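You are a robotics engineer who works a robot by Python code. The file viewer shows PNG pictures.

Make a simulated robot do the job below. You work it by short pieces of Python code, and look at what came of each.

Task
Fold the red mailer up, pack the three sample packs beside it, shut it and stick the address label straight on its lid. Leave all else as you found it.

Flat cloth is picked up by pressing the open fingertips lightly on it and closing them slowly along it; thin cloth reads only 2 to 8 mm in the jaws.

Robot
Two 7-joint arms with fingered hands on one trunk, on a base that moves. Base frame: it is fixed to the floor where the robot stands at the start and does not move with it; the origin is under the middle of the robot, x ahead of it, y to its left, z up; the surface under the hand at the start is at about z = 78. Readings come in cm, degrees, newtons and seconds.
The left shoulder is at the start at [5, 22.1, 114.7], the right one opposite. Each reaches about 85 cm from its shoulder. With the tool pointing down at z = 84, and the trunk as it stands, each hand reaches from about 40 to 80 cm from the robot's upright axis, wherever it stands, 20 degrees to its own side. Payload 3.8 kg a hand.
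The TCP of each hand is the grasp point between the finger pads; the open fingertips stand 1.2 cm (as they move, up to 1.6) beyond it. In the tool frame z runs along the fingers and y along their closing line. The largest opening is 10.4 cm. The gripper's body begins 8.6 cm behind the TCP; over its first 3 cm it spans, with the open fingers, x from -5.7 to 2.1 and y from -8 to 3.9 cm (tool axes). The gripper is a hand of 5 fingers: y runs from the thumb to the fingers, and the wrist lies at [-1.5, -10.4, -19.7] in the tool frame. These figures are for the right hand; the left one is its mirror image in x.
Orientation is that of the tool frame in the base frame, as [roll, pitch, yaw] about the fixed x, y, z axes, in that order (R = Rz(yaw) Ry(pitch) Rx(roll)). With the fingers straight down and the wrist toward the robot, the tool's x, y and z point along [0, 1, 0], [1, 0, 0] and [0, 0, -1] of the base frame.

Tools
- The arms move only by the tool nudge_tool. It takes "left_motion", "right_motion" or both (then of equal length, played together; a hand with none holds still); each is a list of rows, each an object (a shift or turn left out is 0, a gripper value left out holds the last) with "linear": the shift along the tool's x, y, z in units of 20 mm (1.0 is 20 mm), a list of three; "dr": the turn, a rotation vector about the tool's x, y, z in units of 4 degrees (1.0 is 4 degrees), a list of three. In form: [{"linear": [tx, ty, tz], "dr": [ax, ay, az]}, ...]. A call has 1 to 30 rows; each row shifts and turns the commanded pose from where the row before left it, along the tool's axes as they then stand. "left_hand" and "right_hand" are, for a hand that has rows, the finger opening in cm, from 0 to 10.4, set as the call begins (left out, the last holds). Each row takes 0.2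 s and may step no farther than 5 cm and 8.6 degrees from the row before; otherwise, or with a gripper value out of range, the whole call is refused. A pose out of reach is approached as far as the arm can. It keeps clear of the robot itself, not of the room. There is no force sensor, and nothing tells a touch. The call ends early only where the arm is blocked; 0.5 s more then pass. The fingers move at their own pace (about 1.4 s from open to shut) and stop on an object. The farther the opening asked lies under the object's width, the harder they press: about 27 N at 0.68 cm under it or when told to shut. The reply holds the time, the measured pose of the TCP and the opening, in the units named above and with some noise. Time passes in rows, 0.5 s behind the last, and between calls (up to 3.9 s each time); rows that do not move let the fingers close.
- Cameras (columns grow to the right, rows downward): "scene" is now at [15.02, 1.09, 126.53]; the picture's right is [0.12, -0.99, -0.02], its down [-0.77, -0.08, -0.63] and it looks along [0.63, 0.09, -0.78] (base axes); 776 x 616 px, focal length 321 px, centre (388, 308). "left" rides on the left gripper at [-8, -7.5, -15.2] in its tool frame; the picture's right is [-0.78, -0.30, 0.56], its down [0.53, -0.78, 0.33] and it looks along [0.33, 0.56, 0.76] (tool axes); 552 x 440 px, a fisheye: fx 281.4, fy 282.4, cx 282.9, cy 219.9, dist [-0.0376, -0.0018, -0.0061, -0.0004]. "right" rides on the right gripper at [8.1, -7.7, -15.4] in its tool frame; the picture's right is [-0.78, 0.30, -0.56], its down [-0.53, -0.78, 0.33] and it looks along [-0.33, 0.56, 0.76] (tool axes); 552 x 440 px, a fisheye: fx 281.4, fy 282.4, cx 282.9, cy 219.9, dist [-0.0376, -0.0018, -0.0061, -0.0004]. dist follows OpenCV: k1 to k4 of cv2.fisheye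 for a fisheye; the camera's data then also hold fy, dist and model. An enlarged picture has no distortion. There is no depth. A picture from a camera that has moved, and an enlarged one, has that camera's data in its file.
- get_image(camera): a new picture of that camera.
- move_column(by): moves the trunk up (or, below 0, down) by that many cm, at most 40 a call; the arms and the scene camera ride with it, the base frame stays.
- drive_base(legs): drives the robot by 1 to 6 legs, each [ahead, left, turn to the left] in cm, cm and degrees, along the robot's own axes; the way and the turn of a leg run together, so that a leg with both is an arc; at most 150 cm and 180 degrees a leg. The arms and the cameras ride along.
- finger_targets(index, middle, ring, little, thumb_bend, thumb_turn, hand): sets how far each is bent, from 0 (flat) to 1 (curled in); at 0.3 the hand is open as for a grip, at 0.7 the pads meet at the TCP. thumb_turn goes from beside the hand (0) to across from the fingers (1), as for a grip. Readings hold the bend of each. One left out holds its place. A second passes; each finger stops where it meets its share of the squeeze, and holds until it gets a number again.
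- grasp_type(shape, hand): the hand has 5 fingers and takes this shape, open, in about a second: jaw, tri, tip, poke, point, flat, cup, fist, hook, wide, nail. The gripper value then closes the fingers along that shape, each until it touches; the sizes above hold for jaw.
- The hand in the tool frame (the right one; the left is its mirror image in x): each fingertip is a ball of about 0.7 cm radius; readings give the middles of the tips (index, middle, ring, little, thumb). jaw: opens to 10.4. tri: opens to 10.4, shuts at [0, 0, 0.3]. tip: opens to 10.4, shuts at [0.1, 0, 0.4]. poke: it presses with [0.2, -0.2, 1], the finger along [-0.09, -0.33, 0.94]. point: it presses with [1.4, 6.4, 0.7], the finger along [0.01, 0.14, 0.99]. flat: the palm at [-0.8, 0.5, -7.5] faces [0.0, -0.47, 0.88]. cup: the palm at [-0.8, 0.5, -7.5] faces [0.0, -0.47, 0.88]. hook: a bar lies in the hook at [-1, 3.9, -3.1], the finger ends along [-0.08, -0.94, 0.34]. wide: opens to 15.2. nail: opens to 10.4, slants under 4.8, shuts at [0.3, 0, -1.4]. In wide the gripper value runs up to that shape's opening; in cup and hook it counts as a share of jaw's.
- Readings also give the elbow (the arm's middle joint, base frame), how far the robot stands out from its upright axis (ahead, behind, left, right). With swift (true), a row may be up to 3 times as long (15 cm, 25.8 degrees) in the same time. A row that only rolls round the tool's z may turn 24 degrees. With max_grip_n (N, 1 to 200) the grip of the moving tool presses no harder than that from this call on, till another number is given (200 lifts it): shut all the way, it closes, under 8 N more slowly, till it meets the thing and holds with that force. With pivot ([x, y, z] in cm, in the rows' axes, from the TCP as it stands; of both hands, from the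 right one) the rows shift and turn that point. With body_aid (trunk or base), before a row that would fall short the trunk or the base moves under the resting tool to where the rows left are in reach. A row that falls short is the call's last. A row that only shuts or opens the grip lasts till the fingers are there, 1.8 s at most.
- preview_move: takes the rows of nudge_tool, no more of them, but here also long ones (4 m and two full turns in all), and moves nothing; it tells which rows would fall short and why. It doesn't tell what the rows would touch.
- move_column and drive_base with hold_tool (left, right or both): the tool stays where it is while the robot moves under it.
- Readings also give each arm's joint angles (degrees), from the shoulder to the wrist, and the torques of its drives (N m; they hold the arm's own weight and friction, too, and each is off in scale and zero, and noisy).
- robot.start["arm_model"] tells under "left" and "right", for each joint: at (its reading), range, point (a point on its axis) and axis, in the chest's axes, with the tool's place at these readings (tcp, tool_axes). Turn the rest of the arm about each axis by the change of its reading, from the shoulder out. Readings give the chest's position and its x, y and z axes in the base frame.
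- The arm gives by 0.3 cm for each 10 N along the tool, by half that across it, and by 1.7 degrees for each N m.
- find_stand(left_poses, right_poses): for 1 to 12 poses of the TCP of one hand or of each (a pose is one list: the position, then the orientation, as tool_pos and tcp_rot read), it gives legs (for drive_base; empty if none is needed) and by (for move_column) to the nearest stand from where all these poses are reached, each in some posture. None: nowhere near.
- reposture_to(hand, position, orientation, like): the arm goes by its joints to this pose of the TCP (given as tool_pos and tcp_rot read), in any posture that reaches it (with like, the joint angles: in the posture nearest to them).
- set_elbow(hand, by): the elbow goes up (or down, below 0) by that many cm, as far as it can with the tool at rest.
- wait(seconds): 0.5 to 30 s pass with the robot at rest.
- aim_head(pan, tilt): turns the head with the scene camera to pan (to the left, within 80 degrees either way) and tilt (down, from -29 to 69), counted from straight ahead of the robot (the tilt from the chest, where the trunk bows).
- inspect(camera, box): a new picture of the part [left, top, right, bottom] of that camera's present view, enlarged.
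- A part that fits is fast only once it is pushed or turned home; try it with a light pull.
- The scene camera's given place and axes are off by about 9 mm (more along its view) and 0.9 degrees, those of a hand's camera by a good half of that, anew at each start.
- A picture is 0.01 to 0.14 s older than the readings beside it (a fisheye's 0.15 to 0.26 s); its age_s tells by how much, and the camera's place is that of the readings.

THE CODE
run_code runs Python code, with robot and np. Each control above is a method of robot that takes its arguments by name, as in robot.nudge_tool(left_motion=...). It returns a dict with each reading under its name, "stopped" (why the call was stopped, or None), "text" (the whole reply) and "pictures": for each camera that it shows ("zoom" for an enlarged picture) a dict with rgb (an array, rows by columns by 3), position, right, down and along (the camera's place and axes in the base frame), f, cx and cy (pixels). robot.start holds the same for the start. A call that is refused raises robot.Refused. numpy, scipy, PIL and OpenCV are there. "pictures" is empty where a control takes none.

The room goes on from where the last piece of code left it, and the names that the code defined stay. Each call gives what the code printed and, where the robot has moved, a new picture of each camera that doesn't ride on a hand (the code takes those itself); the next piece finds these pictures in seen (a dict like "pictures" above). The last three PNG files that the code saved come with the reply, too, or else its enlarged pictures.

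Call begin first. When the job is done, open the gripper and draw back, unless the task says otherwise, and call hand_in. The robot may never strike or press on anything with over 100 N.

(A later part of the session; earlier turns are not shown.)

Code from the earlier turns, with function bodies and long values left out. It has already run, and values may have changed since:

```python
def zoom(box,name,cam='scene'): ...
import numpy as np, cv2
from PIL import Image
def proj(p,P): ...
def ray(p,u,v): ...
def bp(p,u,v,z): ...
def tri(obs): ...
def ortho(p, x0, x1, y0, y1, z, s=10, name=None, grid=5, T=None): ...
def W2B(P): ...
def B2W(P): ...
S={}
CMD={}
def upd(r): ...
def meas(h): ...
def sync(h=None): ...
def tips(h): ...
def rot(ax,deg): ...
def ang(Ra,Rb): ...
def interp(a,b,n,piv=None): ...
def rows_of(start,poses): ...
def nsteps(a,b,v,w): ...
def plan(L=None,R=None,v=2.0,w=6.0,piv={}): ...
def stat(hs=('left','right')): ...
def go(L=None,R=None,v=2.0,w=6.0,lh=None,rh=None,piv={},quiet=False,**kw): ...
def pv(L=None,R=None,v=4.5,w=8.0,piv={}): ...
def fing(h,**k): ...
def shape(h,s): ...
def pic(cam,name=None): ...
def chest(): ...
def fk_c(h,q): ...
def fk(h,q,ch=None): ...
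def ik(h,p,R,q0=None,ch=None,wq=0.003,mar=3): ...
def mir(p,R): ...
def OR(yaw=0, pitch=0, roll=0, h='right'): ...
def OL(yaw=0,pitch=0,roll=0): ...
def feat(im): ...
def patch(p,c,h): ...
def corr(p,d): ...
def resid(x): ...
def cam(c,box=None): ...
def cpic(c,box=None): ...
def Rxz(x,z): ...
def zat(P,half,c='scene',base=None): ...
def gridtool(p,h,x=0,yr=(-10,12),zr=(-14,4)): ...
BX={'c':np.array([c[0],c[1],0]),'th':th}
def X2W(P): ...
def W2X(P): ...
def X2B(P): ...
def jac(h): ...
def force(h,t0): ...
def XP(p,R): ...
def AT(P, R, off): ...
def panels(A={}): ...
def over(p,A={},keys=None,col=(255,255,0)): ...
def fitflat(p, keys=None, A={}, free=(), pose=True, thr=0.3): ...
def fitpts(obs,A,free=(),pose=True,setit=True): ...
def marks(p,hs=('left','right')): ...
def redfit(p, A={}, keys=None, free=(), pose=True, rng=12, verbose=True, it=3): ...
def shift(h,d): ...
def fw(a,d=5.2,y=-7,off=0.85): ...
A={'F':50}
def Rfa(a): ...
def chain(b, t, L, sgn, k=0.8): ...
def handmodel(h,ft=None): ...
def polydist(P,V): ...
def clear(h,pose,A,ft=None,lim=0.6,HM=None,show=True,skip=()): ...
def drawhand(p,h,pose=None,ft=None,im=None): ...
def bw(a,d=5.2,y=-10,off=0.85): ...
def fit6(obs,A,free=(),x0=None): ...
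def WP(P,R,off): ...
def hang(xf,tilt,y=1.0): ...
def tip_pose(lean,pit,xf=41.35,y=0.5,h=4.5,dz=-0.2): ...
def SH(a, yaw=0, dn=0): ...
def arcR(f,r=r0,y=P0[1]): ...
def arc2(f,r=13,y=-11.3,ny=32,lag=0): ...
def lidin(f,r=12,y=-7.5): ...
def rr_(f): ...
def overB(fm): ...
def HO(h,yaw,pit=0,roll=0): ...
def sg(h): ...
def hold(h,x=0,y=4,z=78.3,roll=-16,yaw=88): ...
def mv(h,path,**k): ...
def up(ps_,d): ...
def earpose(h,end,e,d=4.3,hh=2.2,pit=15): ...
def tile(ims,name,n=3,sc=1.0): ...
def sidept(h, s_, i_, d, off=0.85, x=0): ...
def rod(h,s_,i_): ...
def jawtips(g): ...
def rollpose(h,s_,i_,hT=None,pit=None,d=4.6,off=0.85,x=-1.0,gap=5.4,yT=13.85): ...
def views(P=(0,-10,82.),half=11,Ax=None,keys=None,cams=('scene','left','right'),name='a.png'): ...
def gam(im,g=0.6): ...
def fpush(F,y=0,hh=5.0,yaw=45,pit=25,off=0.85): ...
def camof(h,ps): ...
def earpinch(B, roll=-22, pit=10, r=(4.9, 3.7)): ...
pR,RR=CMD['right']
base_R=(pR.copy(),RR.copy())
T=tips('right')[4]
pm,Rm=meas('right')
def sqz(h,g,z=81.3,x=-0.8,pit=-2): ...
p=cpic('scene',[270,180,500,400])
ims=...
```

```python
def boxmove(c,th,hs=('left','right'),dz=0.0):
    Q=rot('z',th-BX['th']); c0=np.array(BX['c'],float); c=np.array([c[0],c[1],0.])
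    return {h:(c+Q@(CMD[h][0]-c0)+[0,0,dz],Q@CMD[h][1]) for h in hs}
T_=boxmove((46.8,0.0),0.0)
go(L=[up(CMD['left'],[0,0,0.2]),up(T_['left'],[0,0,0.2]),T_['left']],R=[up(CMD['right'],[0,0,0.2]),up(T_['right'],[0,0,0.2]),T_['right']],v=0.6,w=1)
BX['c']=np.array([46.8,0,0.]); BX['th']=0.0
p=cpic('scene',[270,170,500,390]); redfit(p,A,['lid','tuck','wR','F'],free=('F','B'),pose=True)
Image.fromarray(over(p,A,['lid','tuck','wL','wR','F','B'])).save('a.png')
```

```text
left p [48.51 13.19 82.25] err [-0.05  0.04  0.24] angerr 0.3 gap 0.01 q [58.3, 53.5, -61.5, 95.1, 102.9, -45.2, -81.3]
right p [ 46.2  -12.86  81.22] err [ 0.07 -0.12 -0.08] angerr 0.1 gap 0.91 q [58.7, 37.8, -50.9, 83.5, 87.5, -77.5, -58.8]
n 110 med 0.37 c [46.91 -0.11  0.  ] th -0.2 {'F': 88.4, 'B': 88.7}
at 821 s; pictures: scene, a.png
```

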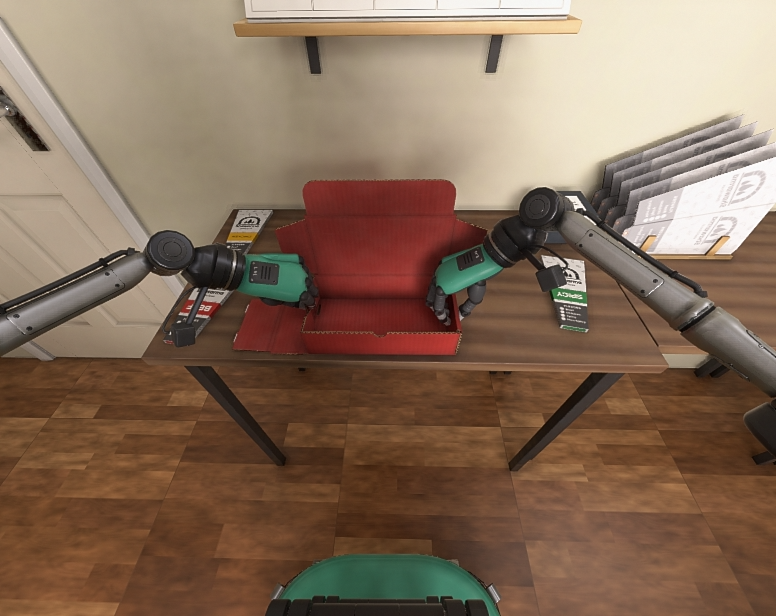

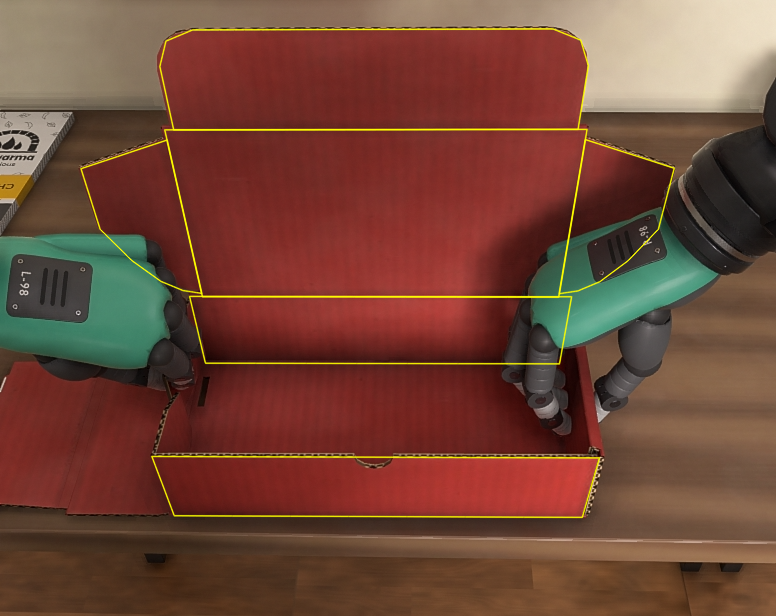

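```python
go(L=CMD['left'],lh=2.5,max_grip_n=200,quiet=True); upd(robot.wait(seconds=0.5))
go(L=[up(CMD['left'],[-0.7,0,5]),(np.array([41,10,95.]),HO('left',70,15,-5))],v=2,quiet=True)
shape('left','point'); upd(robot.wait(seconds=1.8)); tipL=np.array(S['left_fingertips'][0]); print(S['left_fingertips'])
def hh(psL,psR,ftL=None,ftR=None):
    a,P,r=handmodel('left',ftL); b,Q,s=handmodel('right',ftR); P=psL[0]+P@psL[1].T; Q=psR[0]+Q@psR[1].T
    D=np.linalg.norm(P[:,None]-Q[None],axis=2)-r[:,None]-s[None]; i,j=np.unravel_index(np.argmin(D),D.shape); return str(a[i]),str(b[j]),round(float(D[i,j]),2)
A.update(sR=91,iR=178)
def spress(h,side,x=-4.4,z=85.4,yaw=50,pit=20,roll=0,y=12.55):
    return AT(np.array([x,side*y,z]),HO(h,yaw,pit,roll),tipL if h=='left' else tipR)
for yaw,pit,roll in[(50,20,0),(35,25,0),(60,15,-15),(40,15,-10),(70,20,-20)]:
    ps=spress('left',-1,yaw=yaw,pit=pit,roll=roll); q,e,_=ik('left',*ps); print(yaw,pit,roll,hh(ps,meas('right')),np.round(q),round(e,2)); clear('left',ps,A,lim=1.0)
p=cpic('scene',[270,170,500,390]); redfit(p,A,['lid','tuck','wL','F'],free=('F','B'),pose=True)
```

```text
[[-1.39, 6.17, -0.08], [1.02, -0.71, -5.72], [2.46, -0.96, -6.23], [3.67, -0.96, -6.67], [-1.74, 3.07, -2.68]]
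50 20 0 ('index1', 'palm', 1.62) [ 41.  30. -57. 115.  29. -49.  18.] 0.01
{'eFR': ('index3', 0.5), 'sR': ('index3', 0.3), 'iR': ('index3', 0.3)}
35 25 0 ('index2', 'palm', 2.22) [ 27.  22. -54. 119.  -1. -55.  32.] 0.01
{'eFR': ('index3', 0.5), 'sR': ('index3', 0.3), 'iR': ('index3', 0.3)}
60 15 -15 ('middle1', 'index1', 2.05) [ 52.  31. -65. 114.  31. -53.   8.] 0.0
{'eFR': ('index3', 0.5), 'sR': ('index3', 0.3), 'iR': ('index3', 0.3)}
40 15 -10 ('index1', 'palm', 2.14) [ 48.  25. -67. 118.  11. -68.  34.] 0.01
{'eFR': ('index3', 0.5), 'sR': ('index3', 0.3), 'iR': ('index3', 0.3)}
70 20 -20 ('middle1', 'index1', 1.58) [ 52.  34. -64. 110.  44. -39. -13.] 0.0
{'F': ('thumb2', 0.4), 'eFR': ('index3', 0.5), 'sR': ('index3', 0.3), 'iR': ('index3', 0.3)}
n 106 med 0.35 c [47.26 -0.22  0.  ] th -2.1 {'F': 89.1, 'B': 88.7}
at 829 s; pictures: scene, 1222_zoom.png
```

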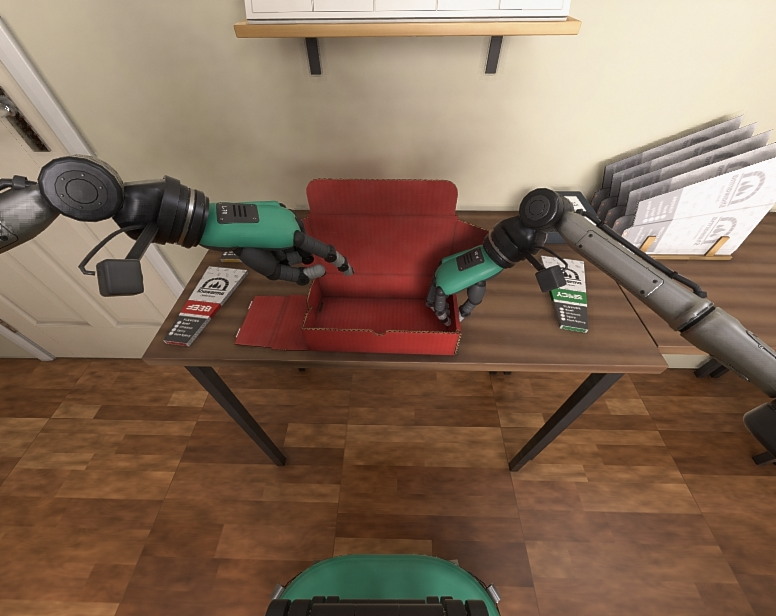

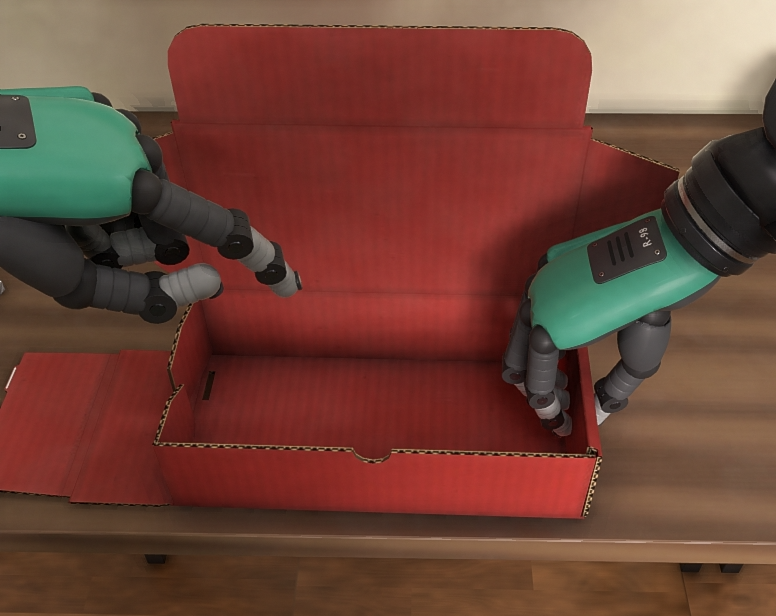

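```python
kw=dict(yaw=55,pit=15,roll=-12)
ps=spress('left',-1,z=86.3,**kw)
pa=up(ps,[-4,7,4]); pb=up(ps,[-2,2,1])
for q in (pa,pb,ps): print(hh(q,meas('right'))); clear('left',q,A,lim=1.0)
go(L=[pa,pb,ps],v=2)
print(np.round(W2X(tips('left')[0]),2))
P=X2W(np.array([-4.4,-12.6,84.6]))
tile([zat(P,3,c)['rgb'] for c in ('scene','left','right')],'a.png',n=3)
```

```text
('index3', 'index1', 6.23)
{}
('index2', 'palm', 3.12)
{}
('index2', 'palm', 1.8)
{}
left p [40.67 -6.64 84.95] err [ 0.05  0.04 -0.  ] angerr 0.4 gap 9.6 q [60.9, 33.6, -72.8, 115.3, 32.6, -51.3, 19.5]
[ -4.37 -12.52  86.28]
at 832 s; pictures: scene, a.png
```

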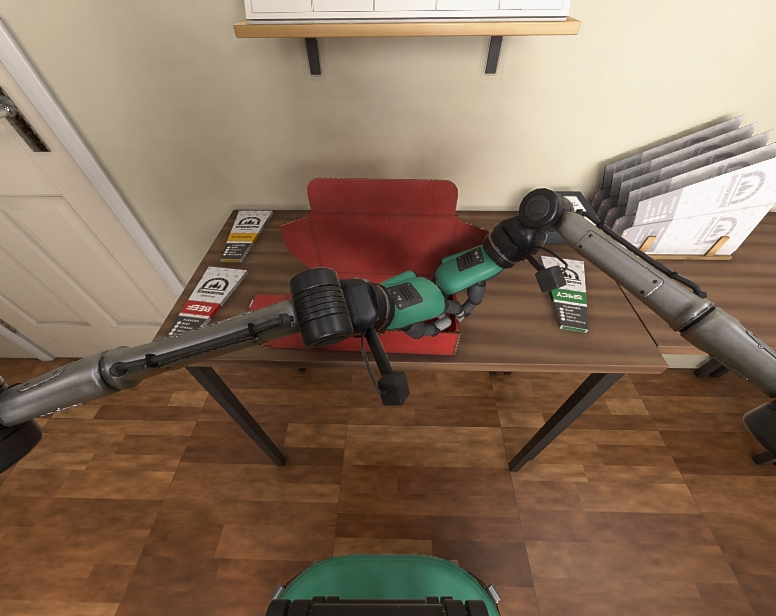

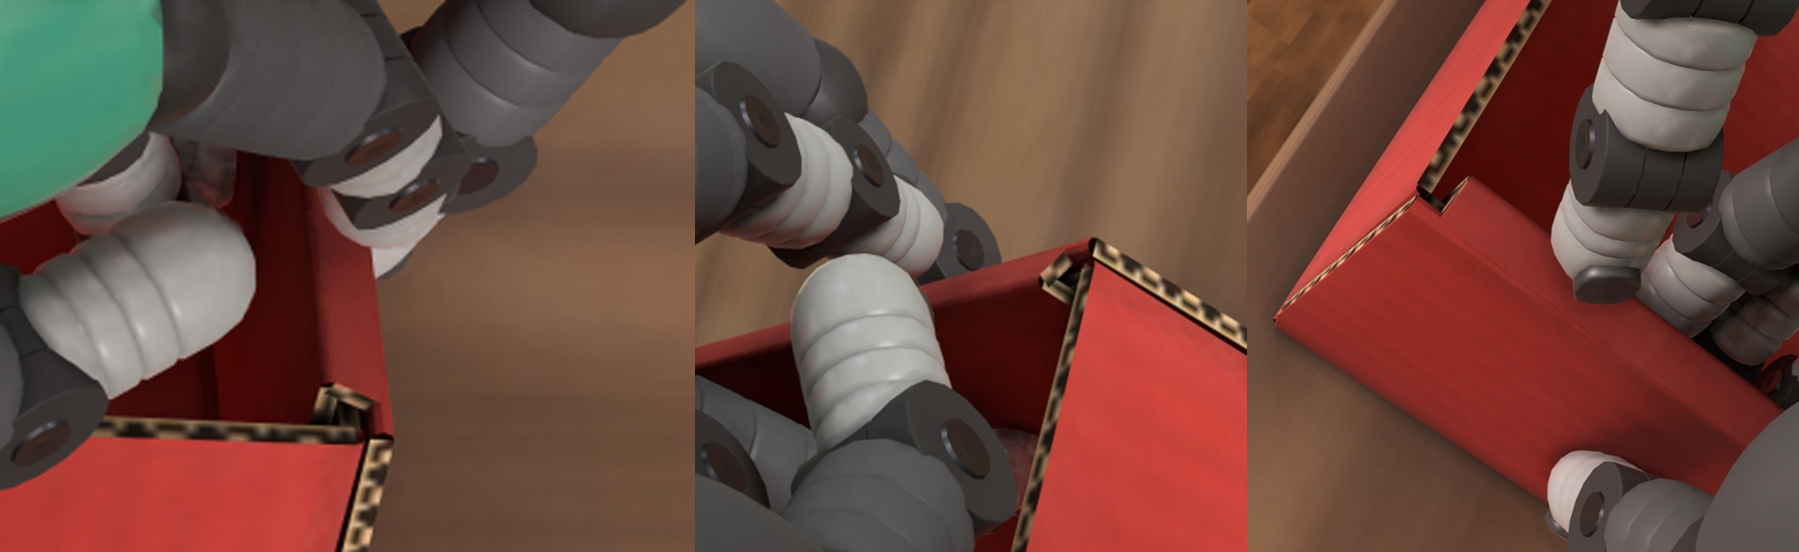

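```python
zs=[zat(P,3,c) for c in ('scene','left','right')]
Xr,res=tri([(zs[0],330/0.896,385/0.896),(zs[1],349,281),(zs[2],221,180)]); print(np.round(W2X(B2W(Xr)),2),np.round(res,2))
yr=abs(W2X(B2W(Xr))[1])
tl0=np.array(S['left_joint torques'])
ims=[]
for z in (85.5,85.1,84.7,84.3):
    ps=spress('left',-1,z=z,y=min(max(yr+0.05,12.3),12.7),**kw)
    go(L=[ps,ps],v=0.25,quiet=True)
    print(z,np.round(meas('left')[0]-CMD['left'][0],2),np.round(W2X(tips('left')[0]),2),S['left_bend'],np.round(force('left',tl0),1),S['right_finger_gap'])
    ims.append(zat(X2W(np.array([-5.5,-12.6,84.4])),1.6,'left')['rgb'])
tile(ims,'a.png',n=4,sc=0.8)
```

```text
[ -6.03 -12.16  84.75] [0.   0.14 0.14]
85.5 [-0.05 -0.1   0.09] [ -4.38 -12.55  85.56] [0.29, 1.0, 1.0, 1.0, 0.99, 0.87] [0.1 0.3 0.8] 0.91
85.1 [ 0.03 -0.    0.26] [ -4.3  -12.48  85.45] [0.28, 1.0, 1.0, 1.0, 0.99, 0.87] [ 0.5 -1.8  2. ] 0.91
84.7 [ 0.   -0.11  0.38] [ -4.34 -12.72  85.2 ] [0.27, 1.0, 1.0, 1.0, 0.99, 0.87] [ 0.8 -2.9  5.2] 0.92
84.3 [ 0.02 -0.35  0.65] [ -4.31 -12.94  85.14] [0.28, 1.0, 1.0, 1.0, 0.99, 0.87] [ 2.4 -6.7  7.5] 0.92
at 836 s; pictures: scene, a.png
```

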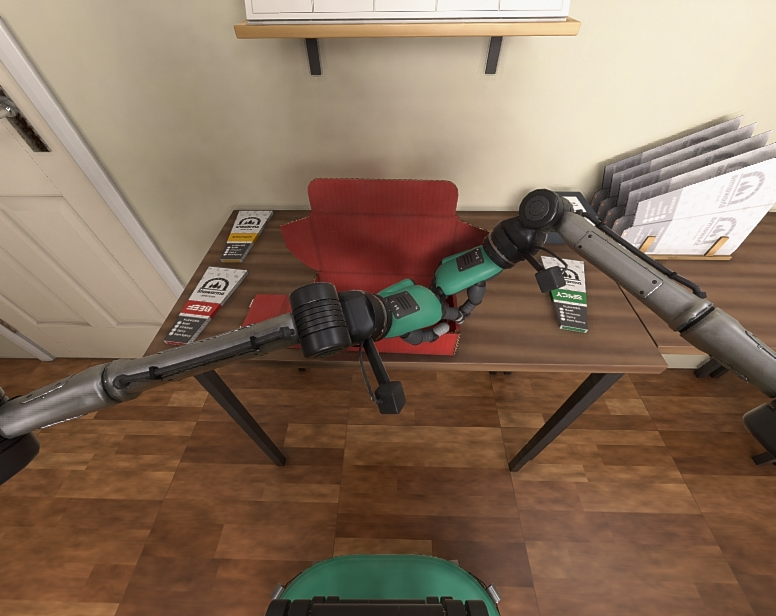

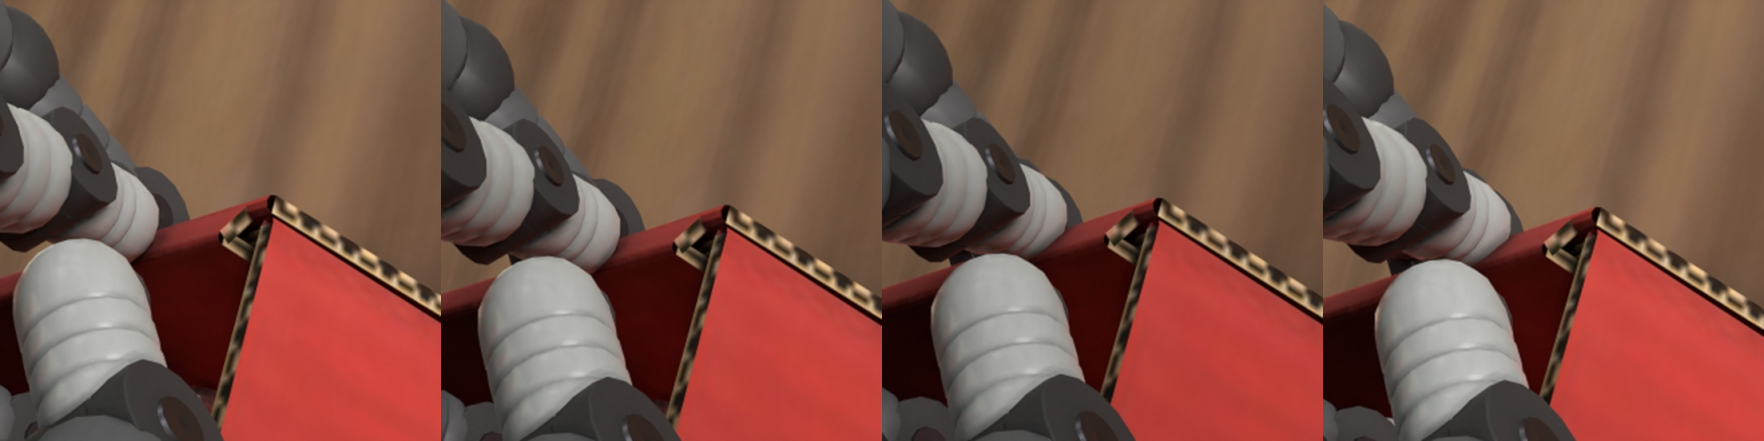

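```python
go(L=[spress('left',-1,z=86.0,y=12.4,**kw),spress('left',-1,z=85.9,y=12.05,**kw)],v=0.5,quiet=True)
tl0=np.array(S['left_joint torques'])
yc=12.05; ims=[]
for z in (85.3,84.9,84.5,84.1,83.7,83.3):
    ps=spress('left',-1,z=z,y=yc,**kw)
    go(L=[ps,ps],v=0.25,quiet=True)
    t=W2X(tips('left')[0]); f=force('left',tl0)
    print(z,round(yc,2),np.round(meas('left')[0]-CMD['left'][0],2),np.round(t,2),S['left_bend'][0],np.round(f,1),S['right_finger_gap'])
    yc-=0.8*(abs(t[1])-12.2)+0.06
    ims.append(zat(X2W(np.array([-5.5,-12.6,84.4])),1.6,'left')['rgb'])
    if np.linalg.norm(f)>28 or abs(t[1])>12.8 or abs(t[1])<11.6: break
tile(ims,'a.png',n=3,sc=0.8)
```

```text
85.3 12.05 [-0.05  0.04  0.16] [ -4.32 -12.14  85.54] 0.28 [-1.   1.7  1.1] 0.89
84.9 12.04 [-0.1   0.03  0.33] [ -4.47 -12.31  85.42] 0.27 [ 0.5 -0.5  3. ] 0.85
84.5 11.89 [-0.01 -0.2   0.64] [ -4.28 -12.1   85.4 ] 0.29 [ 1.  -0.4  6. ] 0.76
84.1 11.91 [ 0.02 -0.12  0.72] [ -4.28 -12.19  85.09] 0.27 [ 2.9 -2.8  7.8] 0.74
83.7 11.86 [ 0.01 -0.19  1.06] [ -4.28 -12.22  85.22] 0.27 [ 4.5 -6.5 10.8] 0.75
83.3 11.78 [ 0.08 -0.33  1.33] [ -4.24 -12.28  85.14] 0.27 [ 4.2 -8.3 13.9] 0.75
at 844 s; pictures: scene, a.png
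```

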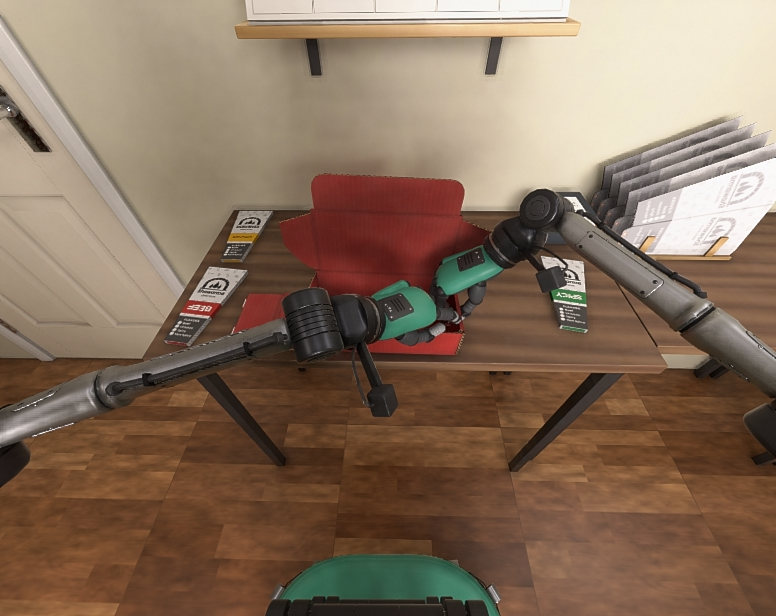

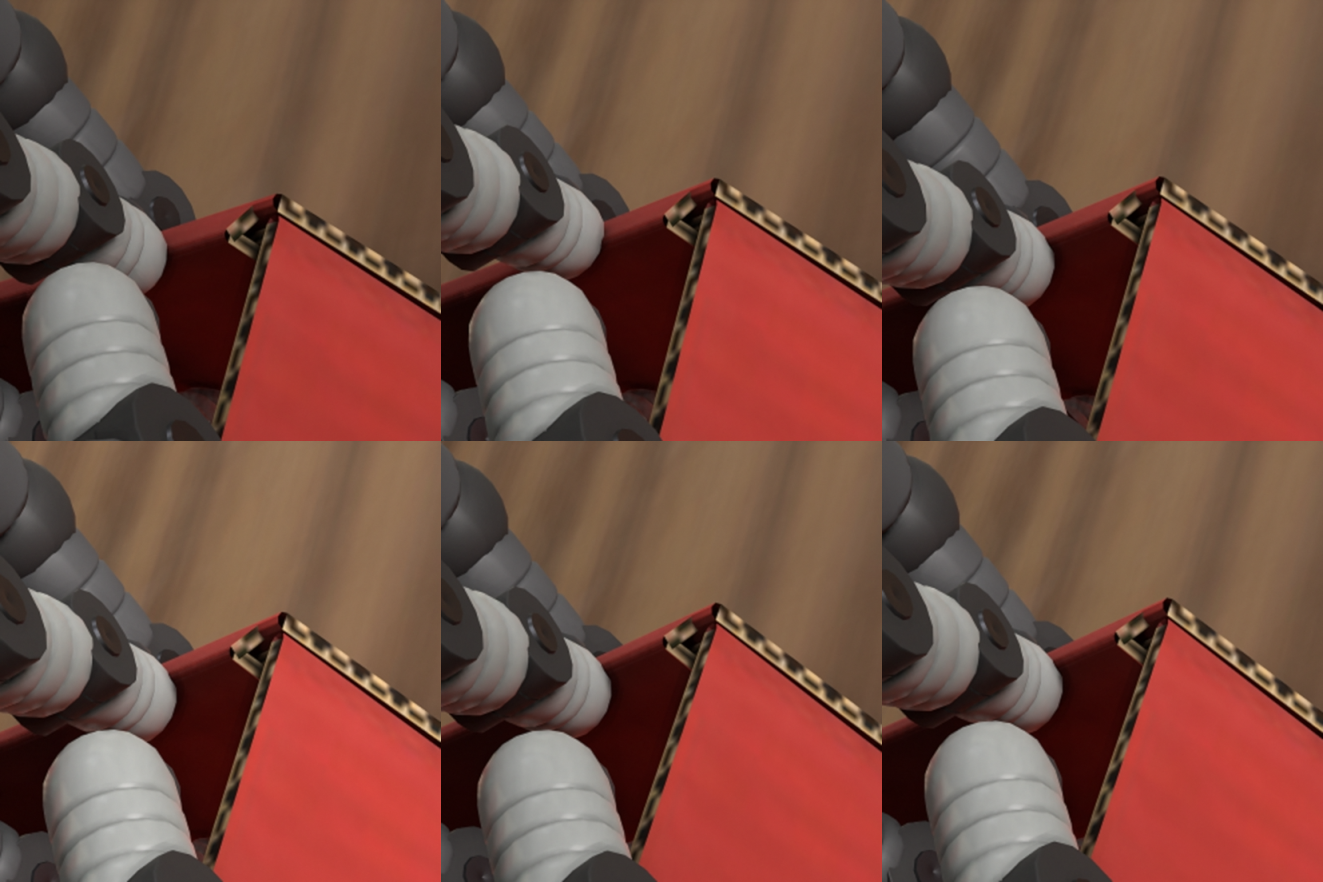

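```python
p=cpic('scene',[270,160,500,380]); redfit(p,A,['lid','tuck','wL'],free=('B',),pose=True)
ims=[gam(zat(X2W(np.array([-6,-12.5,84])),2,c)['rgb'],0.6) for c in ('scene','left','right')]+[gam(zat(X2W(np.array([-1,-12.2,78.3])),4,c)['rgb'],0.5) for c in ('scene','left')]
tile(ims,'a.png',n=3)
```

```text
n 46 med 0.75 c [46.9   0.66  0.  ] th -4.7 {'B': 84.9}
at 844 s; pictures: a.png
```

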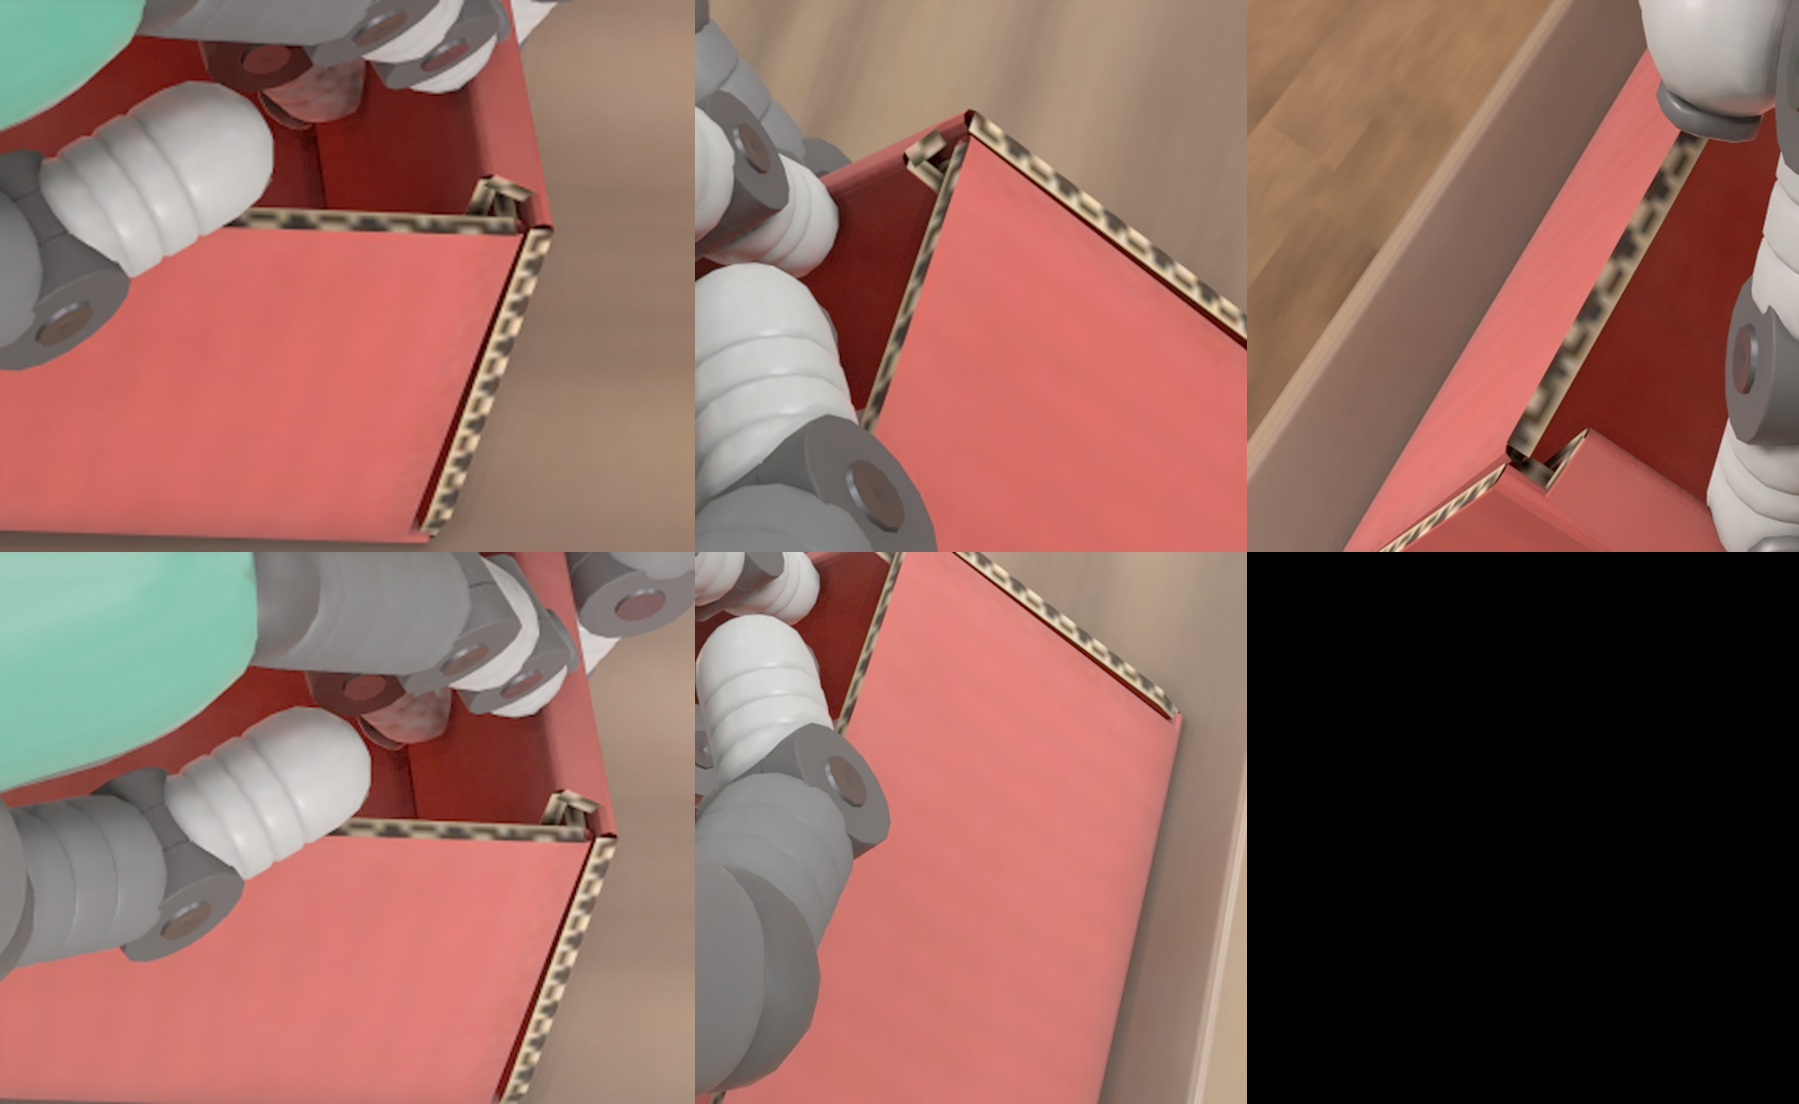

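```python
zs=[zat(X2W(np.array([-6,-12.5,84])),2,c) for c in ('scene','left','right')]
s=0.896
for nm,o in [('ridge',[(491/s,176/s),(905-695,157),(1589-1247,429)]),('spine outer',[(535/s,194/s),(943-695,128),(1546-1247,495)]),('outer top',[(552/s,229/s),(970-695,112),(1508-1247,465)])]:
    Xr,res=tri([(z,u,v) for z,(u,v) in zip(zs,o)]); print(nm,np.round(B2W(Xr),2),np.round(res,2))
print('tipL',np.round(tips('left')[0],2)); print('tipsR',np.round(tips('right'),2))
z2=zat(X2W(np.array([-1,-12.2,78.3])),4,'left')
Xr,res=tri([(zs[0],430/s,541/s),(z2,1183-695,714-552)]); print('bottom',np.round(B2W(Xr),2),res)
Image.fromarray(drawhand(zs[0],'left')).save('a.png')
```

```text
ridge [ 40.75 -12.76  84.73] [0.04 0.04 0.03]
spine outer [ 40.77 -13.35  84.36] [0.04 0.05 0.02]
outer top [ 40.29 -13.39  84.41] [0.06 0.06 0.08]
tipL [ 42.57 -12.33  85.14]
tipsR [[ 45.31 -12.13  80.9 ]
 [ 47.04 -12.08  81.13]
 [ 48.87 -11.93  81.22]
 [ 50.18 -11.89  82.6 ]
 [ 46.01 -13.87  81.11]]
bottom [ 40.52 -13.18  77.73] [0.04 0.04]
at 844 s; pictures: a.png
```

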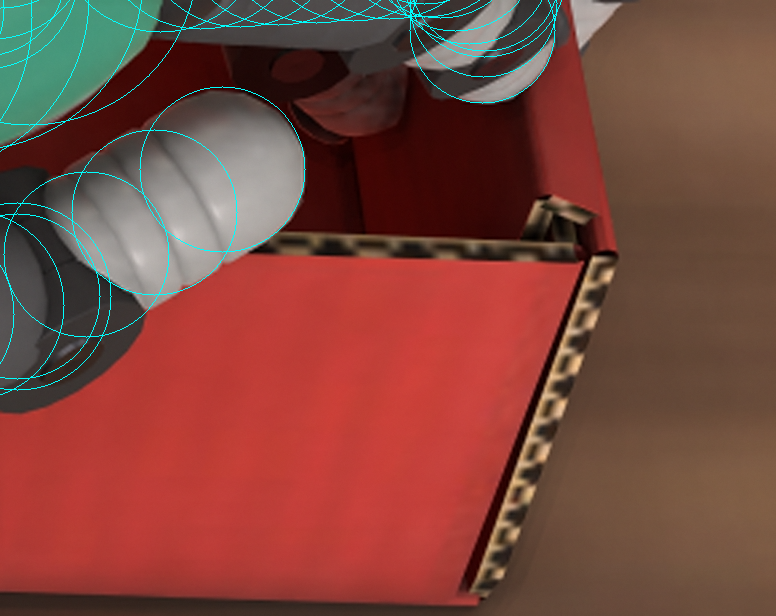

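```python
go(L=[up(CMD['left'],[0,0,2.5]),up(CMD['left'],[-3,9,7])],v=1.5,quiet=True)
p=cpic('scene',[270,160,500,380]); A['B']=88.7; redfit(p,A,['lid','tuck','wL','F'],free=('F','B'),pose=True)
z=zat(X2W(np.array([-6,-12.5,84])),2.5,'scene')
tile([over(p,A,['lid','tuck','wL','F','B']),over(z,A,['F','sR','iR'])],'a.png',n=2)
HL=handmodel('left'); HR=handmodel('right')
def hh2(psL,psR,HL,HR):
    a,P,r=HL; b,Q,s=HR; P=psL[0]+P@psL[1].T; Q=psR[0]+Q@psR[1].T
    D=np.linalg.norm(P[:,None]-Q[None],axis=2)-r[:,None]-s[None]; i,j=np.unravel_index(np.argmin(D),D.shape); return str(a[i]),str(b[j]),round(float(D[i,j]),2)
res=[]
for x in (-4.6,-4.0,-3.4):
  for yaw in (50,60,70,80,90,100):
    for pit in (5,15,25,35):
      for roll in (-20,-10,0,10):
        ps=AT(np.array([x,-11.4,78.9]),HO('left',yaw,pit,roll),tipL)
        c=clear('left',ps,A,lim=3,HM=HL,show=False,skip=('base','iR','sR','eFR','eBR')); c.pop('table',None)
        m=min([v[1] for v in c.values()]+[3]); d=hh2(ps,meas('right'),HL,HR)
        res.append((min(m,d[2]),x,yaw,pit,roll,c,d))
res.sort(key=lambda t:-t[0])
for r_ in res[:10]: print(r_)
```

```text
n 97 med 0.35 c [47.67 -0.16  0.  ] th -3.9 {'F': 89.1, 'B': 88.4}
(0.8, -3.4, 90, 25, -10, {'F': ('palm', 1.1), 'eFL': ('wrist', 0.8), 'eBL': ('wrist', 2.6)}, ('index2', 'index2', 0.82))
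(0.7, -4.0, 90, 25, 0, {'F': ('thumb1', 1.1), 'eFL': ('wrist', 0.7), 'eBL': ('wrist', 1.7), 'lid': ('wrist', 2.5), 'wL': ('wrist', 2.5)}, ('index1', 'index2', 0.92))
(0.55, -3.4, 90, 15, -10, {'F': ('thumb1', 0.9)}, ('ring1', 'middle1', 0.55))
(0.52, -4.0, 90, 15, 0, {'F': ('thumb1', 1.1), 'lid': ('wrist', 2.6), 'wL': ('wrist', 2.9)}, ('middle1', 'middle1', 0.52))
(0.5, -4.6, 90, 15, 0, {'F': ('thumb1', 0.5)}, ('ring1', 'middle1', 0.58))
(0.5, -4.6, 90, 25, 0, {'F': ('thumb1', 0.5), 'eFL': ('wrist', 0.6), 'eBL': ('wrist', 2.0)}, ('index1', 'index2', 1.44))
(0.5, -4.6, 90, 25, 10, {'F': ('thumb2', 0.6), 'eFL': ('wrist', 0.7), 'B': ('wrist', 2.7), 'eBL': ('wrist', 0.5), 'lid': ('wrist', 1.3), 'wL': ('wrist', 1.3)}, ('index1', 'index2', 0.98))
(0.5, -4.6, 100, 25, -10, {'F': ('camera', 0.5), 'eFL': ('camera', 1.7), 'eBL': ('wrist', 1.4), 'lid': ('wrist', 1.0), 'wL': ('wrist', 1.1)}, ('ring1', 'middle1', 0.71))
(0.5, -4.0, 90, 25, -10, {'F': ('palm', 0.5), 'eFL': ('wrist', 0.8), 'eBL': ('wrist', 2.9)}, ('index2', 'index2', 1.35))
(0.5, -4.0, 100, 25, -20, {'F': ('camera', 0.5), 'eFL': ('wrist', 1.1), 'eBL': ('wrist', 1.9), 'lid': ('wrist', 2.4), 'wL': ('wrist', 2.4)}, ('ring1', 'middle1', 0.76))
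at 846 s; pictures: scene, a.png
```

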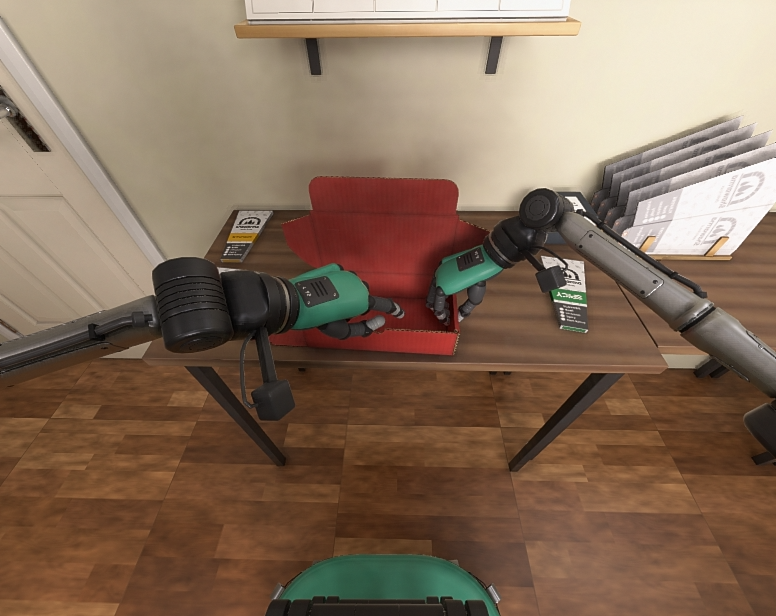

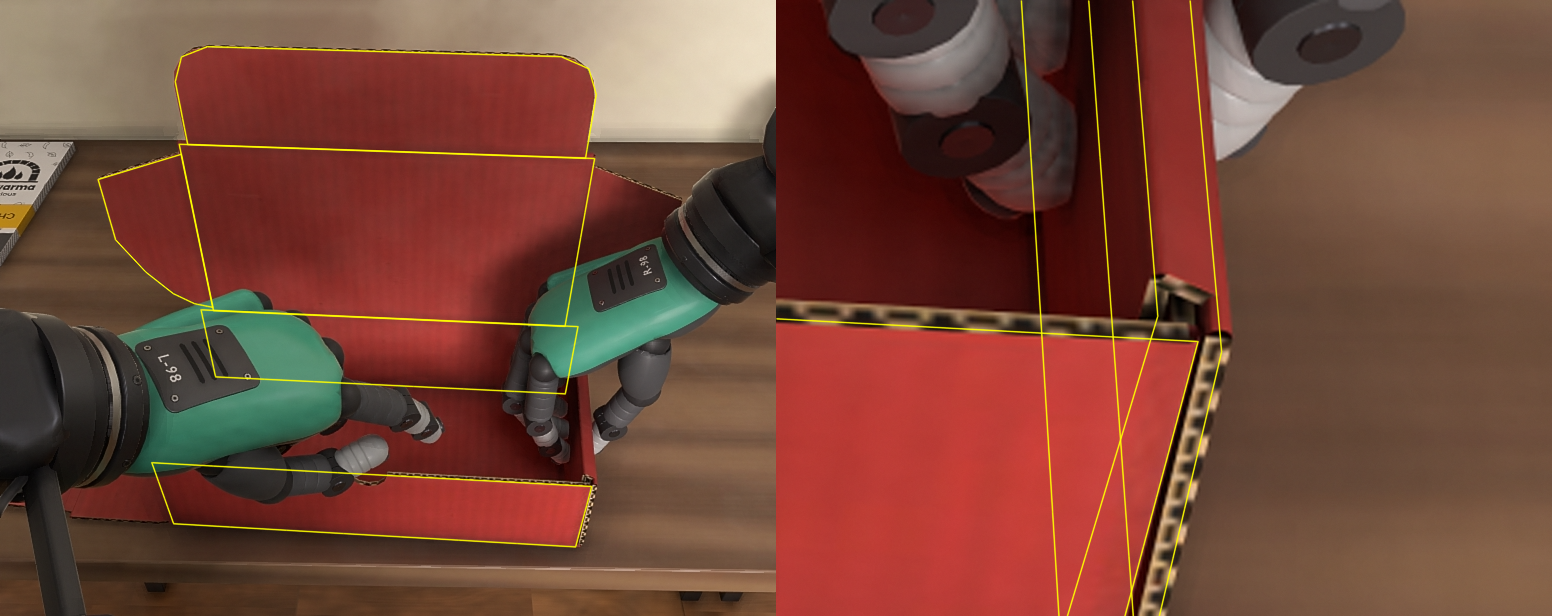

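```python
Rg=HO('left',90,20,-4)
def guard(y,z,x=-3.9): return AT(np.array([x,y,z]),Rg,tipL)
pth=[guard(-4,88),guard(-6,80.0),guard(-10.3,79.5),guard(-11.5,79.3)]
for q in pth: print(hh2(q,meas('right'),HL,HR),clear('left',q,A,lim=1.0,HM=HL,show=False))
go(L=pth[:3],v=1.5); tl0=np.array(S['left_joint torques'])
go(L=[pth[3]]*2,v=0.4); print(np.round(W2X(tips('left')[0]),2),np.round(force('left',tl0),1))
for z,y in((78.8,-11.5),(78.3,-11.35),(77.8,-11.2)):
    go(L=[guard(y,z)]*2,v=0.3,quiet=True); print(z,np.round(meas('left')[0]-CMD['left'][0],2),np.round(W2X(tips('left')[0]),2),np.round(force('left',tl0),1))
tile([gam(zat(X2W(np.array([-2,-11.5,80])),5,c)['rgb'],0.6) for c in ('scene','left','right')],'a.png',n=3)
```

```text
('index3', 'index1', 4.04) {}
('index2', 'index1', 3.81) {}
('index1', 'index1', 1.14) {'base': ('index3', 0.6), 'F': ('thumb1', 1.0), 'iR': ('index3', 0.8), 'table': ('index3', 0.8)}
('index1', 'index2', 0.74) {'base': ('index3', 0.4), 'F': ('thumb1', 1.0), 'eFR': ('index3', -0.0), 'sR': ('index3', 0.4), 'iR': ('index3', -0.4), 'table': ('index3', 0.6)}
left p [45.11 -4.61 77.26] err [ 0.11 -0.09 -0.16] angerr 0.2 gap 0.0 q [61.7, 25.7, -68.9, 73.5, 110.1, -51.8, -74.7]
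left p [44.87 -5.82 77.17] err [-0.05 -0.1  -0.05] angerr 0.2 gap 9.61 q [62.4, 24.3, -70.5, 72.5, 110.8, -50.3, -74.8]
[ -3.96 -11.61  79.19] [0.4 3.6 1.5]
78.8 [-0.01 -0.    0.15] [ -3.96 -11.65  78.93] [0.7 4.3 2. ]
78.3 [-0.02  0.02  0.45] [ -3.88 -11.64  79.  ] [1.2 2.2 2.9]
77.8 [ 0.07 -0.13  0.54] [ -3.89 -11.68  78.65] [ 2.3 -0.   7.5]
at 854 s; pictures: scene, a.png
```

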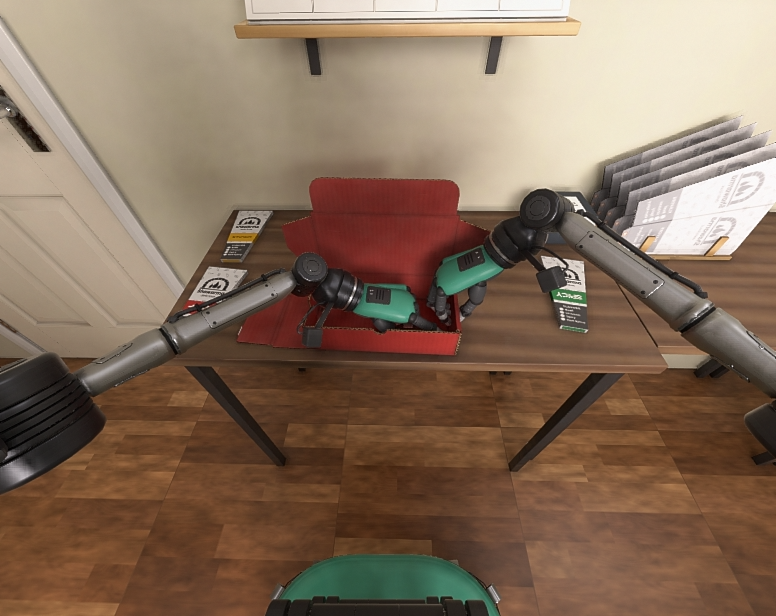

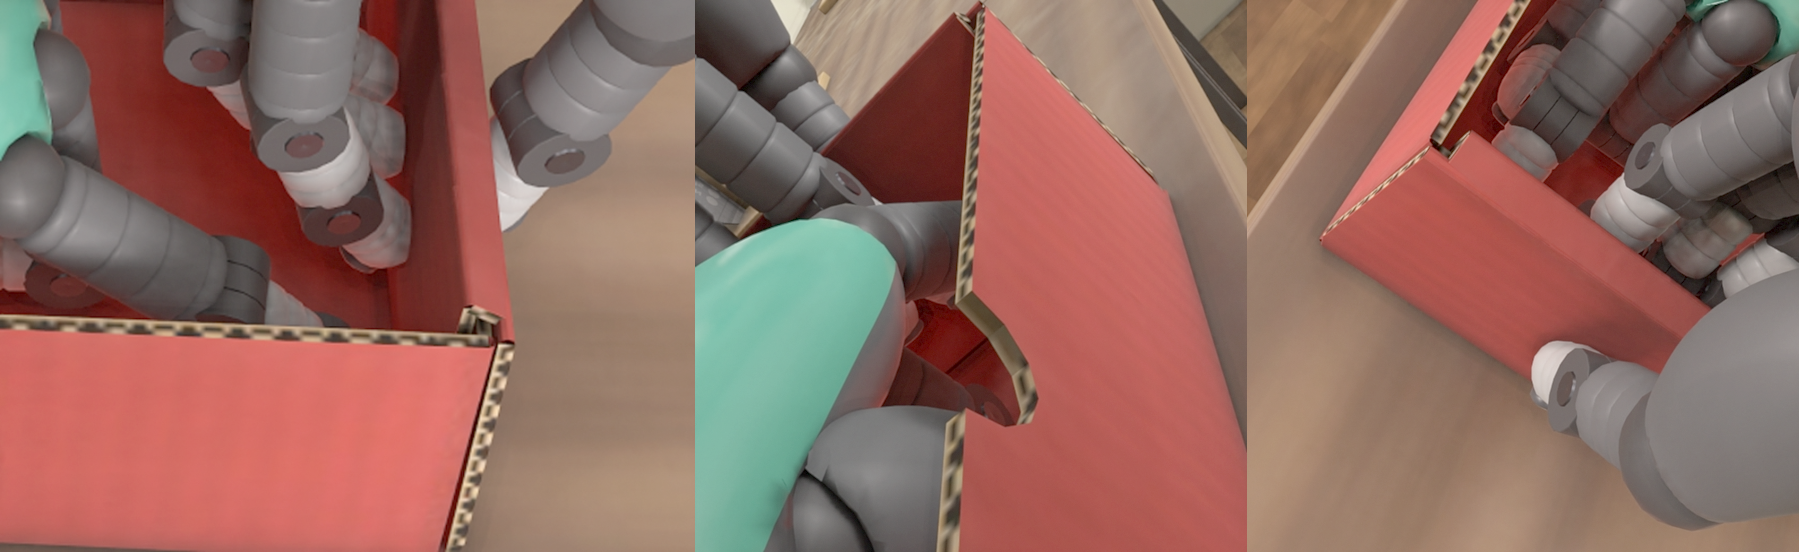

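```python
go(R=[CMD['right']]*2,rh=2.2,max_grip_n=200,quiet=True); upd(robot.wait(seconds=0.5))
print(hh(meas('left'),meas('right')))
go(R=[up(CMD['right'],[0,-0.2,5]),up(CMD['right'],[-1,-4,11])],v=1.2,quiet=True)
shape('right','fist'); upd(robot.wait(seconds=1.8)); print(S['right_fingertips'],S['right_bend'])
fing('right',thumb_bend=0.2,thumb_turn=0.3); upd(robot.wait(seconds=1.5)); print(S['right_fingertips'],S['right_bend'])
print(np.round(W2X(tips('left')[0]),2),np.round(force('left',tl0),1))
pr=meas('right')
z=zat(pr[0]+pr[1]@[0,0,-5],8,'scene'); z2=zat(pr[0]+pr[1]@[0,0,-5],7,'right'); z3=zat(X2W(np.array([0,-12,81])),7,'scene')
tile([drawhand(z,'right'),drawhand(z2,'right'),gam(z3['rgb'])],'a.png',n=3)
nm,P,r=handmodel('right')
for k in ['index2','middle2','ring2','little2','thumb3']: print(k,np.round(P[nm==k][[0,-1]],1).tolist())
```

```text
('ring1', 'middle1', 0.62)
[[0.49, -0.53, -5.83], [-1.0, -0.71, -5.86], [-2.46, -0.91, -6.32], [-3.66, -1.0, -6.7], [1.99, 1.74, -2.02]] [1.0, 1.0, 1.0, 1.0, 0.87, 0.85]
[[0.49, -0.53, -5.83], [-1.0, -0.71, -5.86], [-2.46, -0.91, -6.32], [-3.66, -0.91, -6.71], [9.15, -5.49, -4.68]] [1.0, 1.0, 1.0, 1.0, 0.19, 0.3]
[ -3.78 -11.59  78.78] [ 1.8 -5.4  8.3]
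index2 [[0.6, 1.8, -3.5], [0.4, -0.6, -4.4]]
middle2 [[-1.0, 2.2, -3.3], [-1.0, -0.7, -4.2]]
ring2 [[-2.6, 1.6, -3.8], [-2.3, -1.0, -4.7]]
little2 [[-3.9, 1.7, -4.9], [-3.4, -0.7, -5.2]]
thumb3 [[7.7, -6.3, -6.2], [9.1, -5.5, -4.7]]
at 866 s; pictures: scene, a.png
```

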